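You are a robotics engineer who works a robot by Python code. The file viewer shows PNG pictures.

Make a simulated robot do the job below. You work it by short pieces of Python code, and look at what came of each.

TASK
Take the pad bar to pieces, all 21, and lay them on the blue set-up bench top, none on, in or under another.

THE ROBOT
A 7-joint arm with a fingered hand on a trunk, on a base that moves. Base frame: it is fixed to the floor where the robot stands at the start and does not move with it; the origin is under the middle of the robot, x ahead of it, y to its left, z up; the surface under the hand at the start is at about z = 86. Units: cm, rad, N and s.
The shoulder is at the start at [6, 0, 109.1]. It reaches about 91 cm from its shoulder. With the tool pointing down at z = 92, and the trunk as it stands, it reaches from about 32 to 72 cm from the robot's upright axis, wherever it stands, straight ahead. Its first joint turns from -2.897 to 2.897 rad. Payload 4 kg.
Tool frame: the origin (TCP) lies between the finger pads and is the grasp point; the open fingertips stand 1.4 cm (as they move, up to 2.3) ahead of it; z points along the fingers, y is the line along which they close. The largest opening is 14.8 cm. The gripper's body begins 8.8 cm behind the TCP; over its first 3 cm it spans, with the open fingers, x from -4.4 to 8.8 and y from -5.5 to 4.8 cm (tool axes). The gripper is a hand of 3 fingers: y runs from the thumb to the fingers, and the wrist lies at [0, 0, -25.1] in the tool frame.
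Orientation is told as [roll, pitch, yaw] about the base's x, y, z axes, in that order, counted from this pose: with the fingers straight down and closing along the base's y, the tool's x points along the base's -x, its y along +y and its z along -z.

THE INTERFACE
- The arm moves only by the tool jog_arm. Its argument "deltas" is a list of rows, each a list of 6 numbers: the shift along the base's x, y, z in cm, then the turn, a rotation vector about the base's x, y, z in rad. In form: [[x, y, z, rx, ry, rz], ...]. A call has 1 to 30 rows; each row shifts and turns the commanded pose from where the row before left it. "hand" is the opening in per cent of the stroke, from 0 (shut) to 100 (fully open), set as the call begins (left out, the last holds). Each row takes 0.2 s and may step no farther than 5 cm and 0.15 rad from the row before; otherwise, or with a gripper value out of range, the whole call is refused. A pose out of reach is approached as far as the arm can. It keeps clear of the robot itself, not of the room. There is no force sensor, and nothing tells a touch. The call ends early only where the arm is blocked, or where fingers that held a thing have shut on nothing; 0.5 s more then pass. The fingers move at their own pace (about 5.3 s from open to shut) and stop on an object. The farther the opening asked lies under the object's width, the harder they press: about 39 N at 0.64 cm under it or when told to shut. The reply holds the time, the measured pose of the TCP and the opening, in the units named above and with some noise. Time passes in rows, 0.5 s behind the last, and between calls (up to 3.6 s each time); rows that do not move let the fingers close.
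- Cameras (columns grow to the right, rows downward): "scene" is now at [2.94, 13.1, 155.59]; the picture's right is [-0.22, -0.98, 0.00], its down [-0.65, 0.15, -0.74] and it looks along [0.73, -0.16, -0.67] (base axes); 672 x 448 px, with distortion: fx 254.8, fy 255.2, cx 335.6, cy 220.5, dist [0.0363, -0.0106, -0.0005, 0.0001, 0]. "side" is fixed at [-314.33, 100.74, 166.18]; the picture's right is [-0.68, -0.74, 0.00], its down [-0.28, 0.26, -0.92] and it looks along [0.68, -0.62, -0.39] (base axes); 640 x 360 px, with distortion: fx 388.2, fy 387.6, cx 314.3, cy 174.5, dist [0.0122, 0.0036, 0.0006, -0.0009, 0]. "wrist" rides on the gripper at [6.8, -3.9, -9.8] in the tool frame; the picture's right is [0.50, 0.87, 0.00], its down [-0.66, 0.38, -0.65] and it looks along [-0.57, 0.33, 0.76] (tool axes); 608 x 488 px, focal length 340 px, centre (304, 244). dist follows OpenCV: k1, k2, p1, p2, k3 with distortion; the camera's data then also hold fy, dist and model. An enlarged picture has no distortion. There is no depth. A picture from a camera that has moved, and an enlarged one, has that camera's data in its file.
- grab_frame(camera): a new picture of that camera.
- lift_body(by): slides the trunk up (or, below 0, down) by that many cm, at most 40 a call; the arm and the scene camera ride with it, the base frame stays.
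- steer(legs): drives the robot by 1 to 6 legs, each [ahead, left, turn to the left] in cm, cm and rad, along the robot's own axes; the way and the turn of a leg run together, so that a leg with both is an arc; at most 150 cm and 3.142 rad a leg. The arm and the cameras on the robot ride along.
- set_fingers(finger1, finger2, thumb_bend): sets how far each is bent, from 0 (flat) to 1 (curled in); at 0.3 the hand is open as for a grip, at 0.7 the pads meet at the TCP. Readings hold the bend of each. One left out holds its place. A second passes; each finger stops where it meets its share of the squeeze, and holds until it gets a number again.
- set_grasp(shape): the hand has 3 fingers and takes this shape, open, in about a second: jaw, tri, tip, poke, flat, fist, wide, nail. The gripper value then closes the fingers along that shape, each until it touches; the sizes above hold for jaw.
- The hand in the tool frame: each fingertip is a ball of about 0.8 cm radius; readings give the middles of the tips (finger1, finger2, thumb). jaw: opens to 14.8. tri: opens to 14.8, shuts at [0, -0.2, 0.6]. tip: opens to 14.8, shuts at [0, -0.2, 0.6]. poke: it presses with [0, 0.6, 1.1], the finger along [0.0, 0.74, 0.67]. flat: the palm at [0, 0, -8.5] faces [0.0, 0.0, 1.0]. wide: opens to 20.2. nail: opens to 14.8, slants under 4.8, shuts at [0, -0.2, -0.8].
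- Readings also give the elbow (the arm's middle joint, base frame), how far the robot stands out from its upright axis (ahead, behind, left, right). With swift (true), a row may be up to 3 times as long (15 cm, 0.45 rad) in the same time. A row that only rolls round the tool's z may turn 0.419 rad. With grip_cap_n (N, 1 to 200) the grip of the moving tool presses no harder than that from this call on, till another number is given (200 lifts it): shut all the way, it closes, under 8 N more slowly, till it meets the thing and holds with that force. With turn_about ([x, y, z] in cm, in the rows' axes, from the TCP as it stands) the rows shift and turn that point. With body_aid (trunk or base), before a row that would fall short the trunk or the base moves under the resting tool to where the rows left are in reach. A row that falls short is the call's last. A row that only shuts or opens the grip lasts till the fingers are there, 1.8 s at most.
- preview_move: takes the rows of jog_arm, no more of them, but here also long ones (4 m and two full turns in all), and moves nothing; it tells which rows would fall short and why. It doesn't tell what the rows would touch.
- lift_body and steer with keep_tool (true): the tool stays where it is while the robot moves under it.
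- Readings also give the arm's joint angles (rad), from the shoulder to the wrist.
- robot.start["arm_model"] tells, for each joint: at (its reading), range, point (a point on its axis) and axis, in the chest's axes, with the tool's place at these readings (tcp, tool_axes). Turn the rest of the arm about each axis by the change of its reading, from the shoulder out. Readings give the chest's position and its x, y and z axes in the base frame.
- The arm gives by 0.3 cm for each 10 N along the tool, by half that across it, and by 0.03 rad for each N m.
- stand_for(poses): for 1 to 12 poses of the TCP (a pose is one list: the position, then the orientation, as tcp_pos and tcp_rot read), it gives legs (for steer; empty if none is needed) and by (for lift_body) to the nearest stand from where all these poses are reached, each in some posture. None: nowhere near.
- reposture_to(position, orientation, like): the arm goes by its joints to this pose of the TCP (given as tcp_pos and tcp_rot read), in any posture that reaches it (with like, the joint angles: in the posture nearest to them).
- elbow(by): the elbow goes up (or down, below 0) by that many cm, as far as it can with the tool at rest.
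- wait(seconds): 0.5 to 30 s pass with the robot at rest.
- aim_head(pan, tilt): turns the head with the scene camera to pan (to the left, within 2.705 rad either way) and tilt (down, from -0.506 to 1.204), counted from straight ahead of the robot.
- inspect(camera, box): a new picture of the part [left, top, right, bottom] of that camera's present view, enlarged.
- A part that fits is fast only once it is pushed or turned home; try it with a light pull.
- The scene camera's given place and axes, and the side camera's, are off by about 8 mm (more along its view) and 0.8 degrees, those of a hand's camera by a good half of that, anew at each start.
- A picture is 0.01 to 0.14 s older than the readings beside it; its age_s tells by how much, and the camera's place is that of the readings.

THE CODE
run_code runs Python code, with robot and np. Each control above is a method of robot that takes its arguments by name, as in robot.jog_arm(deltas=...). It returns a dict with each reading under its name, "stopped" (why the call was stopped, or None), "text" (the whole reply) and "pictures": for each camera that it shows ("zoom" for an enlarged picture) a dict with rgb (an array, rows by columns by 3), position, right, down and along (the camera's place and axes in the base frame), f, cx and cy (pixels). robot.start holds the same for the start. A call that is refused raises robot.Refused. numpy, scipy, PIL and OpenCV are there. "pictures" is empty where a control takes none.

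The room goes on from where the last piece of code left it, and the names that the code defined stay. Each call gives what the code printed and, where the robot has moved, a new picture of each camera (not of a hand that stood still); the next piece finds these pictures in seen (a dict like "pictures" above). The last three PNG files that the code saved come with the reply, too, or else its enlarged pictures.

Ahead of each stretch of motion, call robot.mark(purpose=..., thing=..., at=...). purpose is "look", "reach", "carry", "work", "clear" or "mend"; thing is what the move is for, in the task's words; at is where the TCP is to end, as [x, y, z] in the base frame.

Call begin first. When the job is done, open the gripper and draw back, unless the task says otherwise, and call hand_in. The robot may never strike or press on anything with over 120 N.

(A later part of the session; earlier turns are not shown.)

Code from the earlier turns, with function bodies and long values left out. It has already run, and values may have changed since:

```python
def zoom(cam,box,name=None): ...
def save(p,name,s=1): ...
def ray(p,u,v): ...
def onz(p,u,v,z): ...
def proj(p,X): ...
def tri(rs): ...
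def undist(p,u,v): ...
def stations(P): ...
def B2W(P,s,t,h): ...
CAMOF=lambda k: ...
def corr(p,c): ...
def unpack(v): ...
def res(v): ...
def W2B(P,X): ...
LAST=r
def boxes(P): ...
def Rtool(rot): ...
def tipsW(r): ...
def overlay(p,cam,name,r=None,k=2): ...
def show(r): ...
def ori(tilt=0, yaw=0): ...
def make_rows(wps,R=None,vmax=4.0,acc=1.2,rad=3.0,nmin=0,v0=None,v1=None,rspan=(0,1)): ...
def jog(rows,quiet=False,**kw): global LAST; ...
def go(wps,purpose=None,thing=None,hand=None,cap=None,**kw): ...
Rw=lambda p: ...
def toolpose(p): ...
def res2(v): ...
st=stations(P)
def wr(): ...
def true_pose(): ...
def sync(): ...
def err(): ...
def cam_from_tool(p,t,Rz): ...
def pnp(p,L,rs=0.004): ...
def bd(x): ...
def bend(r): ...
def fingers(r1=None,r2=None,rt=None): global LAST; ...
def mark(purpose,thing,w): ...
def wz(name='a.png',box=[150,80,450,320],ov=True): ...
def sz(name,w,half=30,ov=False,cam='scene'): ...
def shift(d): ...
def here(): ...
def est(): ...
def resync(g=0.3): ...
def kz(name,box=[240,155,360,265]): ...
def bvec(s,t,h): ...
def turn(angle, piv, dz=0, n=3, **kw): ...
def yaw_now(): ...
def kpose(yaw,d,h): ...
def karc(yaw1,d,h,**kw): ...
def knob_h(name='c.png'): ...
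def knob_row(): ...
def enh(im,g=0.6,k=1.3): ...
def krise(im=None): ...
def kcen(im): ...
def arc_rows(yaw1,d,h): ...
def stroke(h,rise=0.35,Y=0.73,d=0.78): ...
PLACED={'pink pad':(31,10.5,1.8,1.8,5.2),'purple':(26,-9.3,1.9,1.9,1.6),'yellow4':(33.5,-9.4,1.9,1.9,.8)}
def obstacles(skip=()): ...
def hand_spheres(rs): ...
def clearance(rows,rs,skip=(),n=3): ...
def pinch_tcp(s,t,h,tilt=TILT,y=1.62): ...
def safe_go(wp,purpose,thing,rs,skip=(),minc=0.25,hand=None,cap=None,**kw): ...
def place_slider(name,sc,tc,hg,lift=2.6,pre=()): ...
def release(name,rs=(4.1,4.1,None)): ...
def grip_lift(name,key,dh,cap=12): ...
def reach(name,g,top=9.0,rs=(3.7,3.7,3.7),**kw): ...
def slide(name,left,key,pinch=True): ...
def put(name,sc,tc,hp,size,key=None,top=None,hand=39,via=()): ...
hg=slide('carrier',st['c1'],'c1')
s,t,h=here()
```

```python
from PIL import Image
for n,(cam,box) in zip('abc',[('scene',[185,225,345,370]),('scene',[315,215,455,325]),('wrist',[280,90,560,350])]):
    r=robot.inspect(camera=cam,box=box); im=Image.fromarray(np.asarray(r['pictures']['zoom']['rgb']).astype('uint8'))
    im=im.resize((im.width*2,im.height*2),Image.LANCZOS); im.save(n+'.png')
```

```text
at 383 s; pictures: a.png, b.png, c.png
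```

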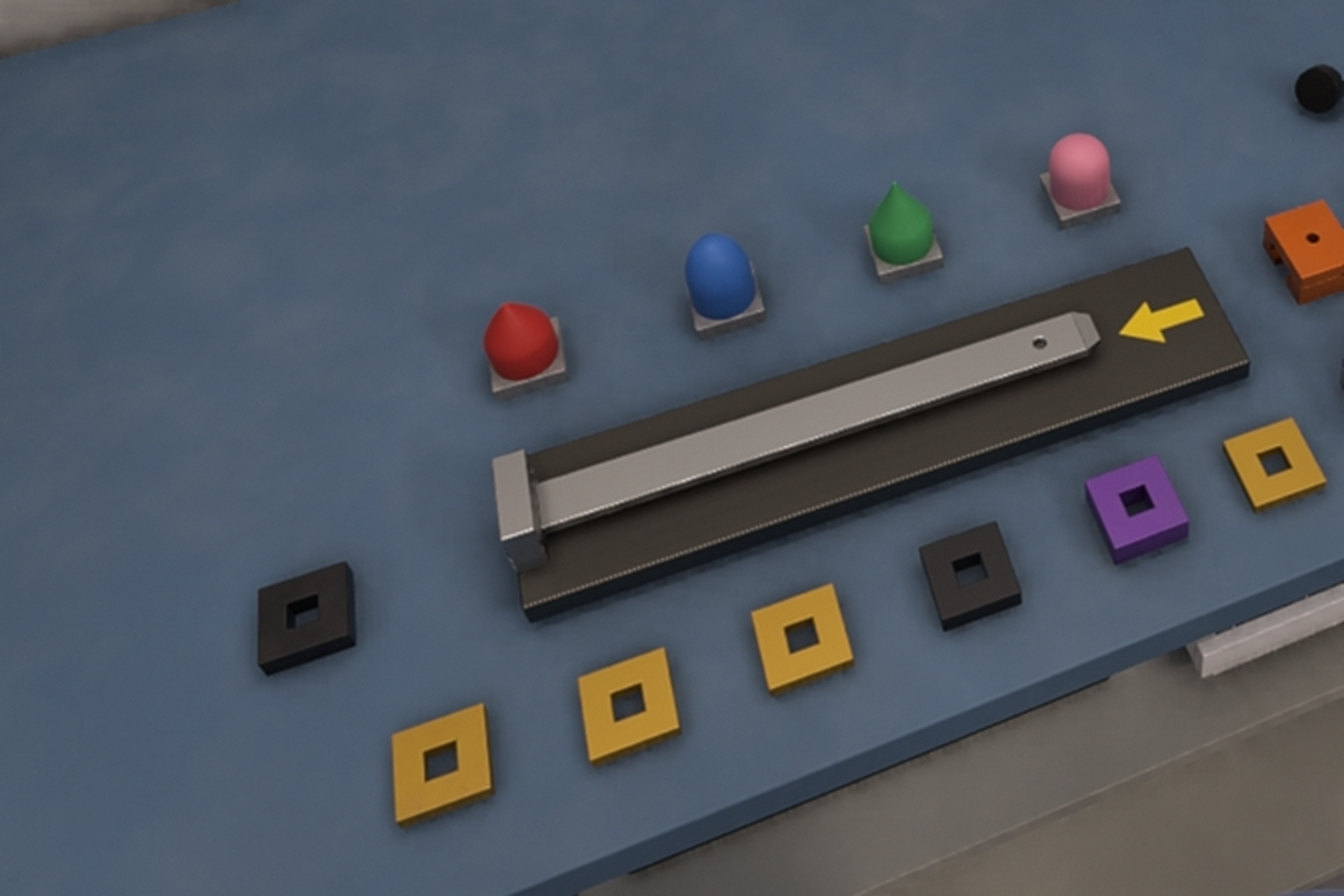

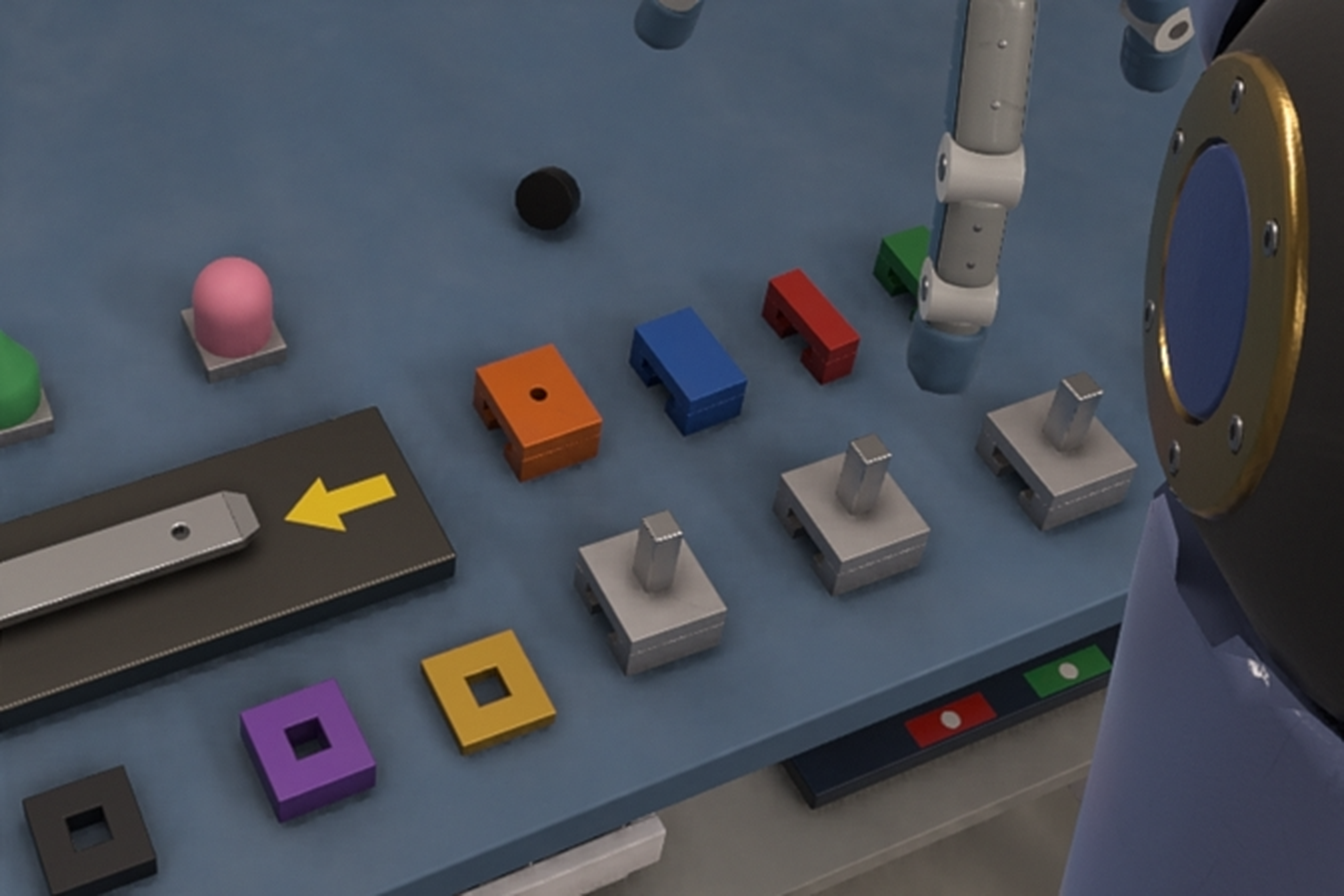

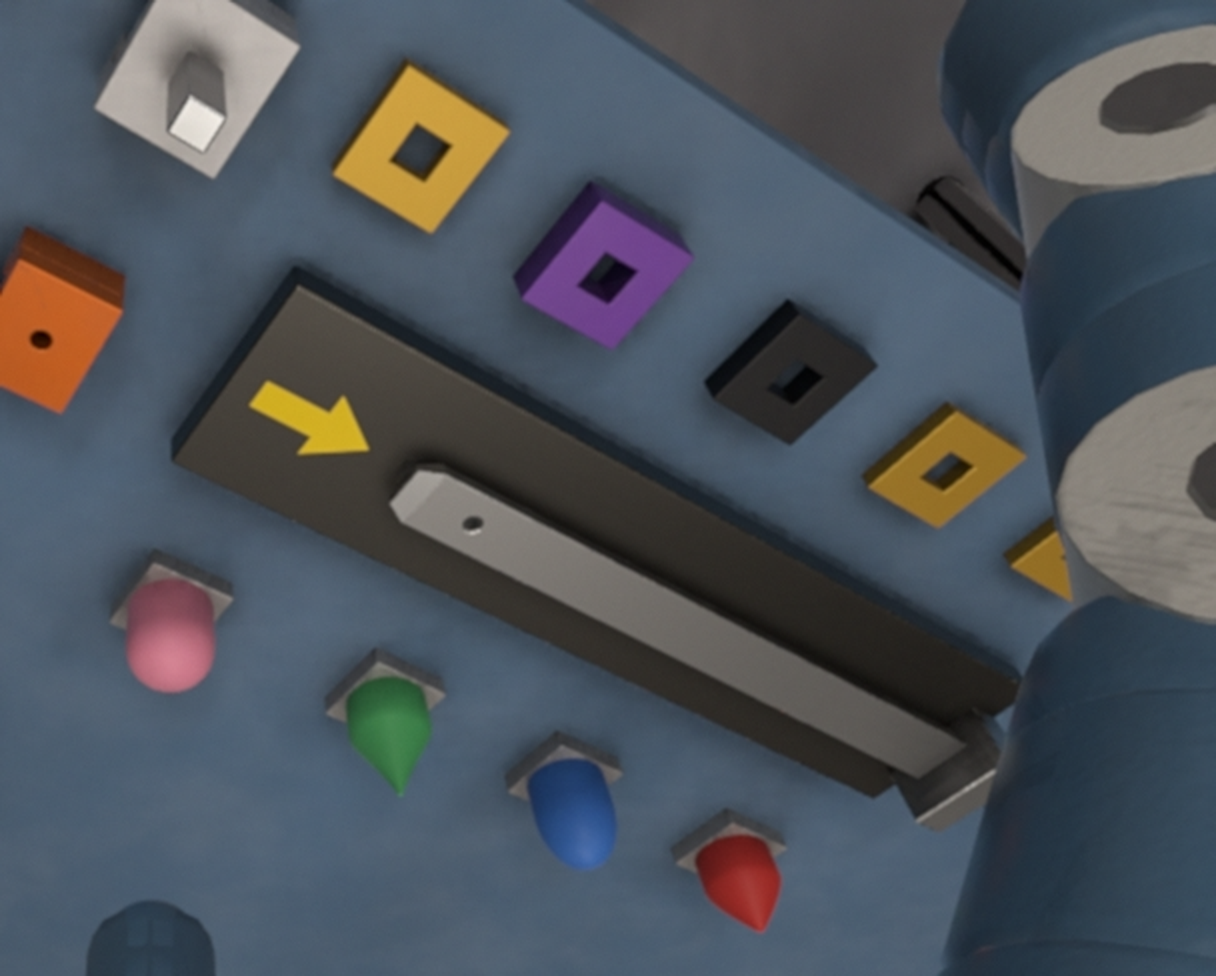

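```python
for n,(cam,box) in zip('abc',[('scene',[222,288,267,326]),('scene',[300,290,354,332]),('side',[125,88,180,122])]):
    r=robot.inspect(camera=cam,box=box); a=np.asarray(r['pictures']['zoom']['rgb']).astype(float)/255
    im=Image.fromarray((a**0.7*255).astype('uint8'))
    im=im.resize((im.width*2,im.height*2),Image.LANCZOS); im.save(n+'.png')
```

```text
at 383 s; pictures: a.png, b.png, c.png
```

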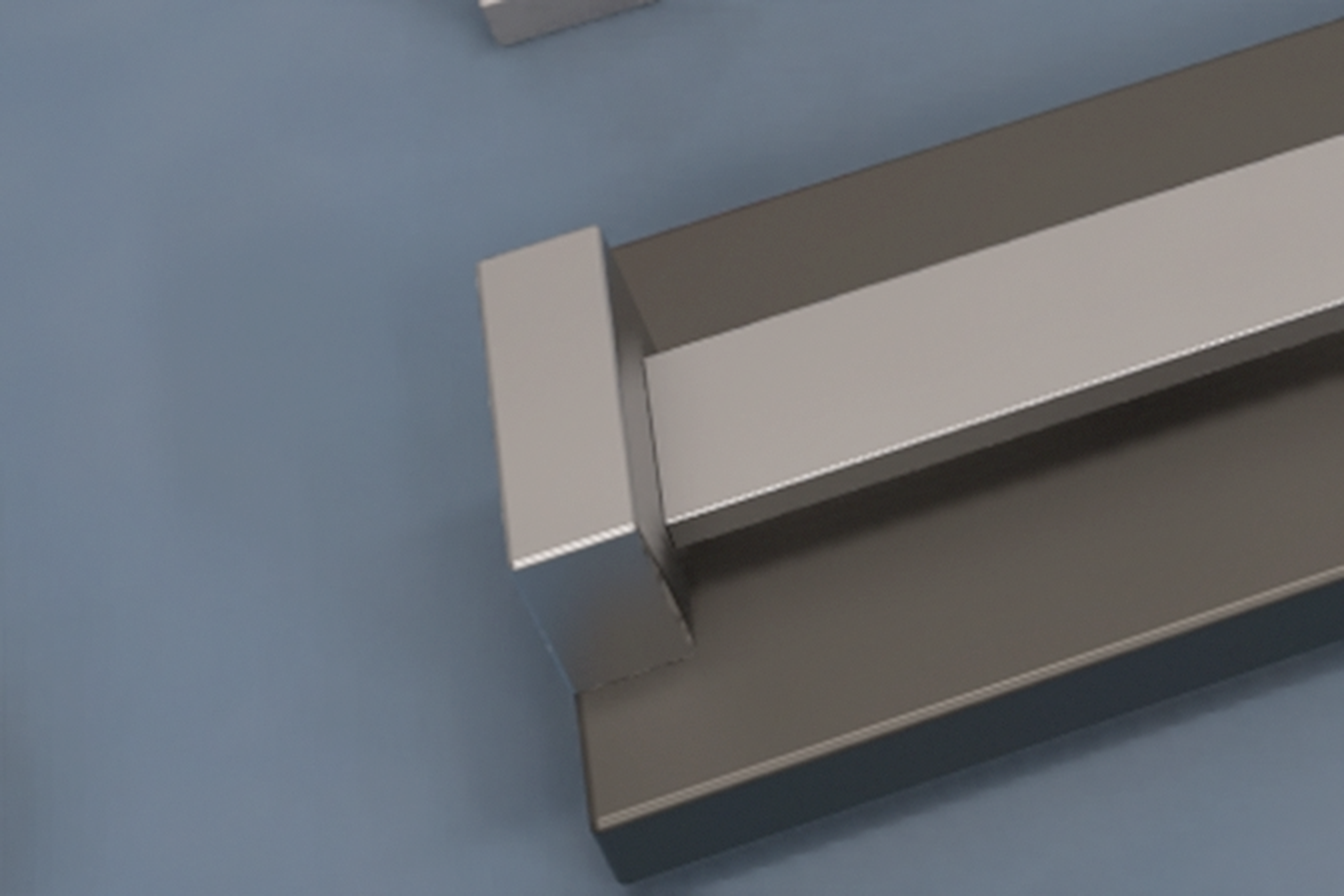

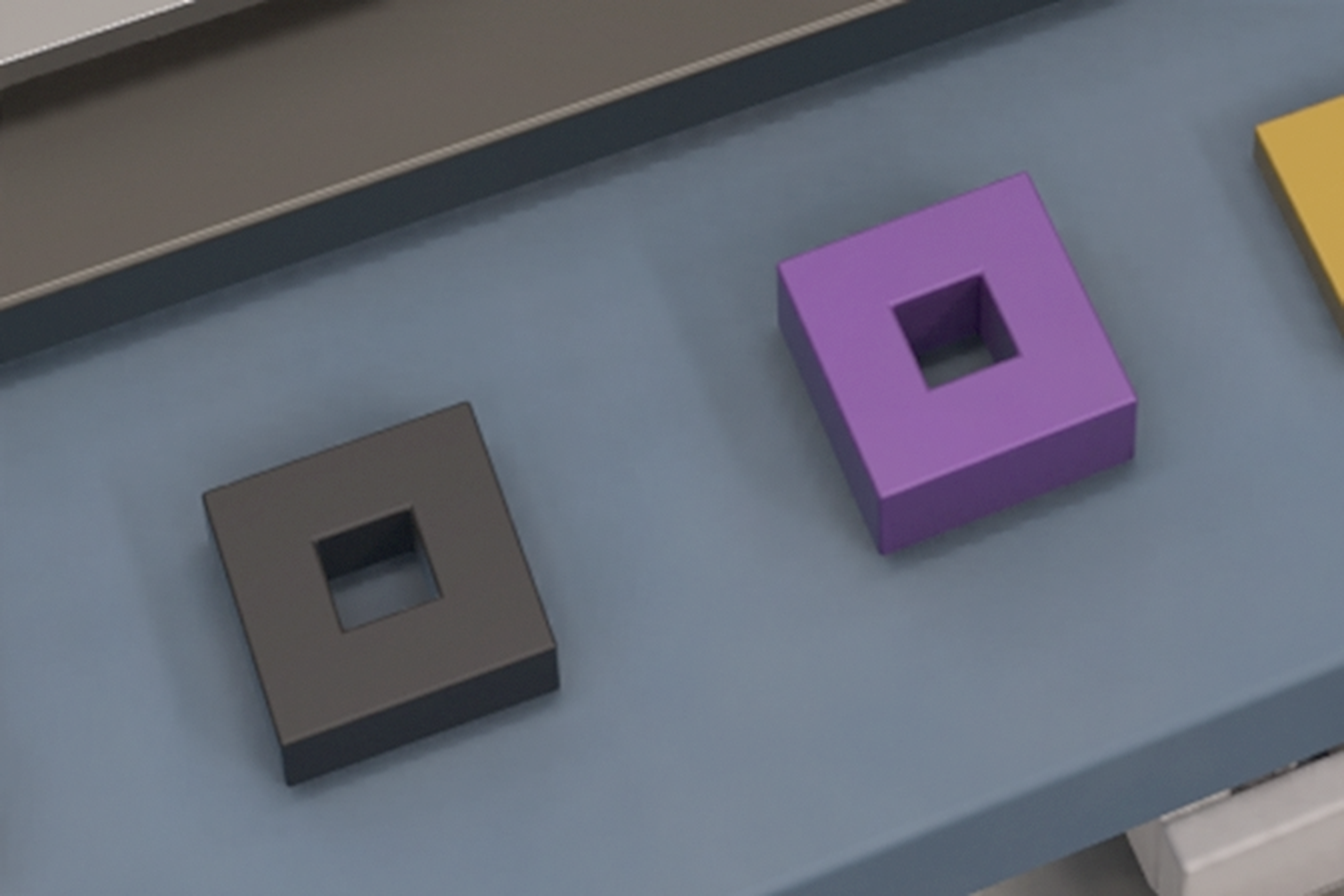

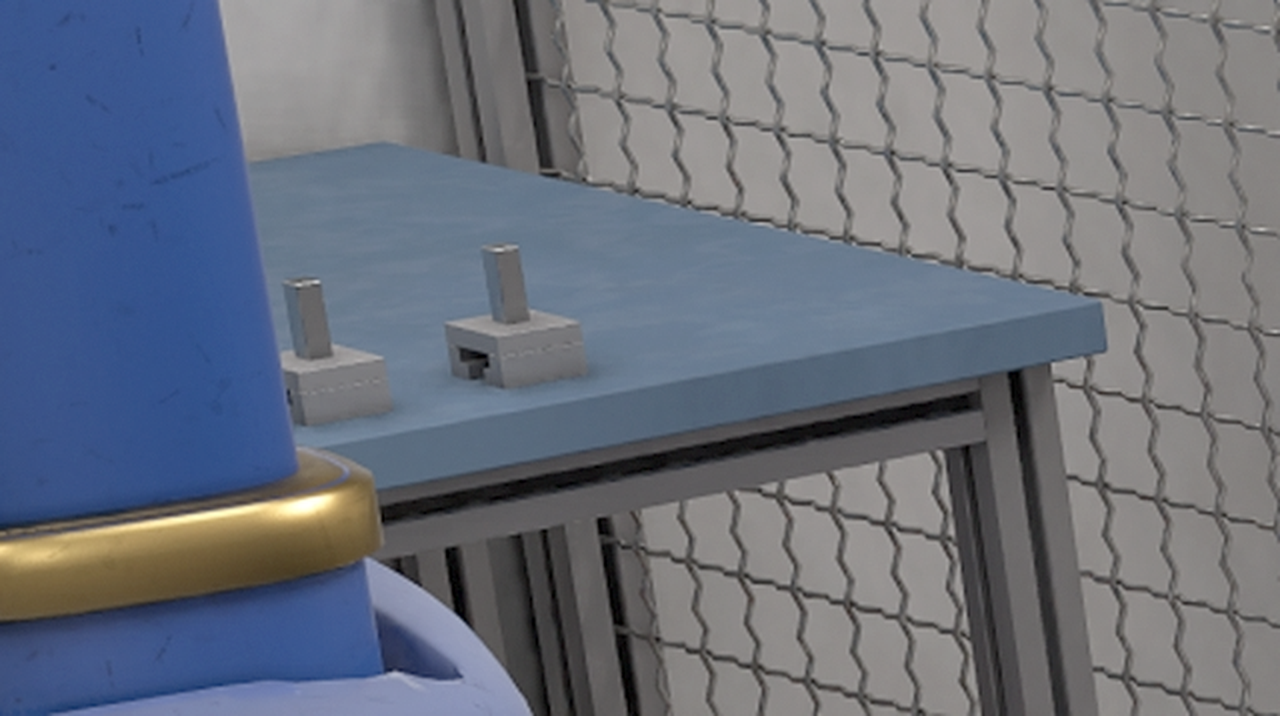

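Request:
hand_in()

```text
Handed in.
```

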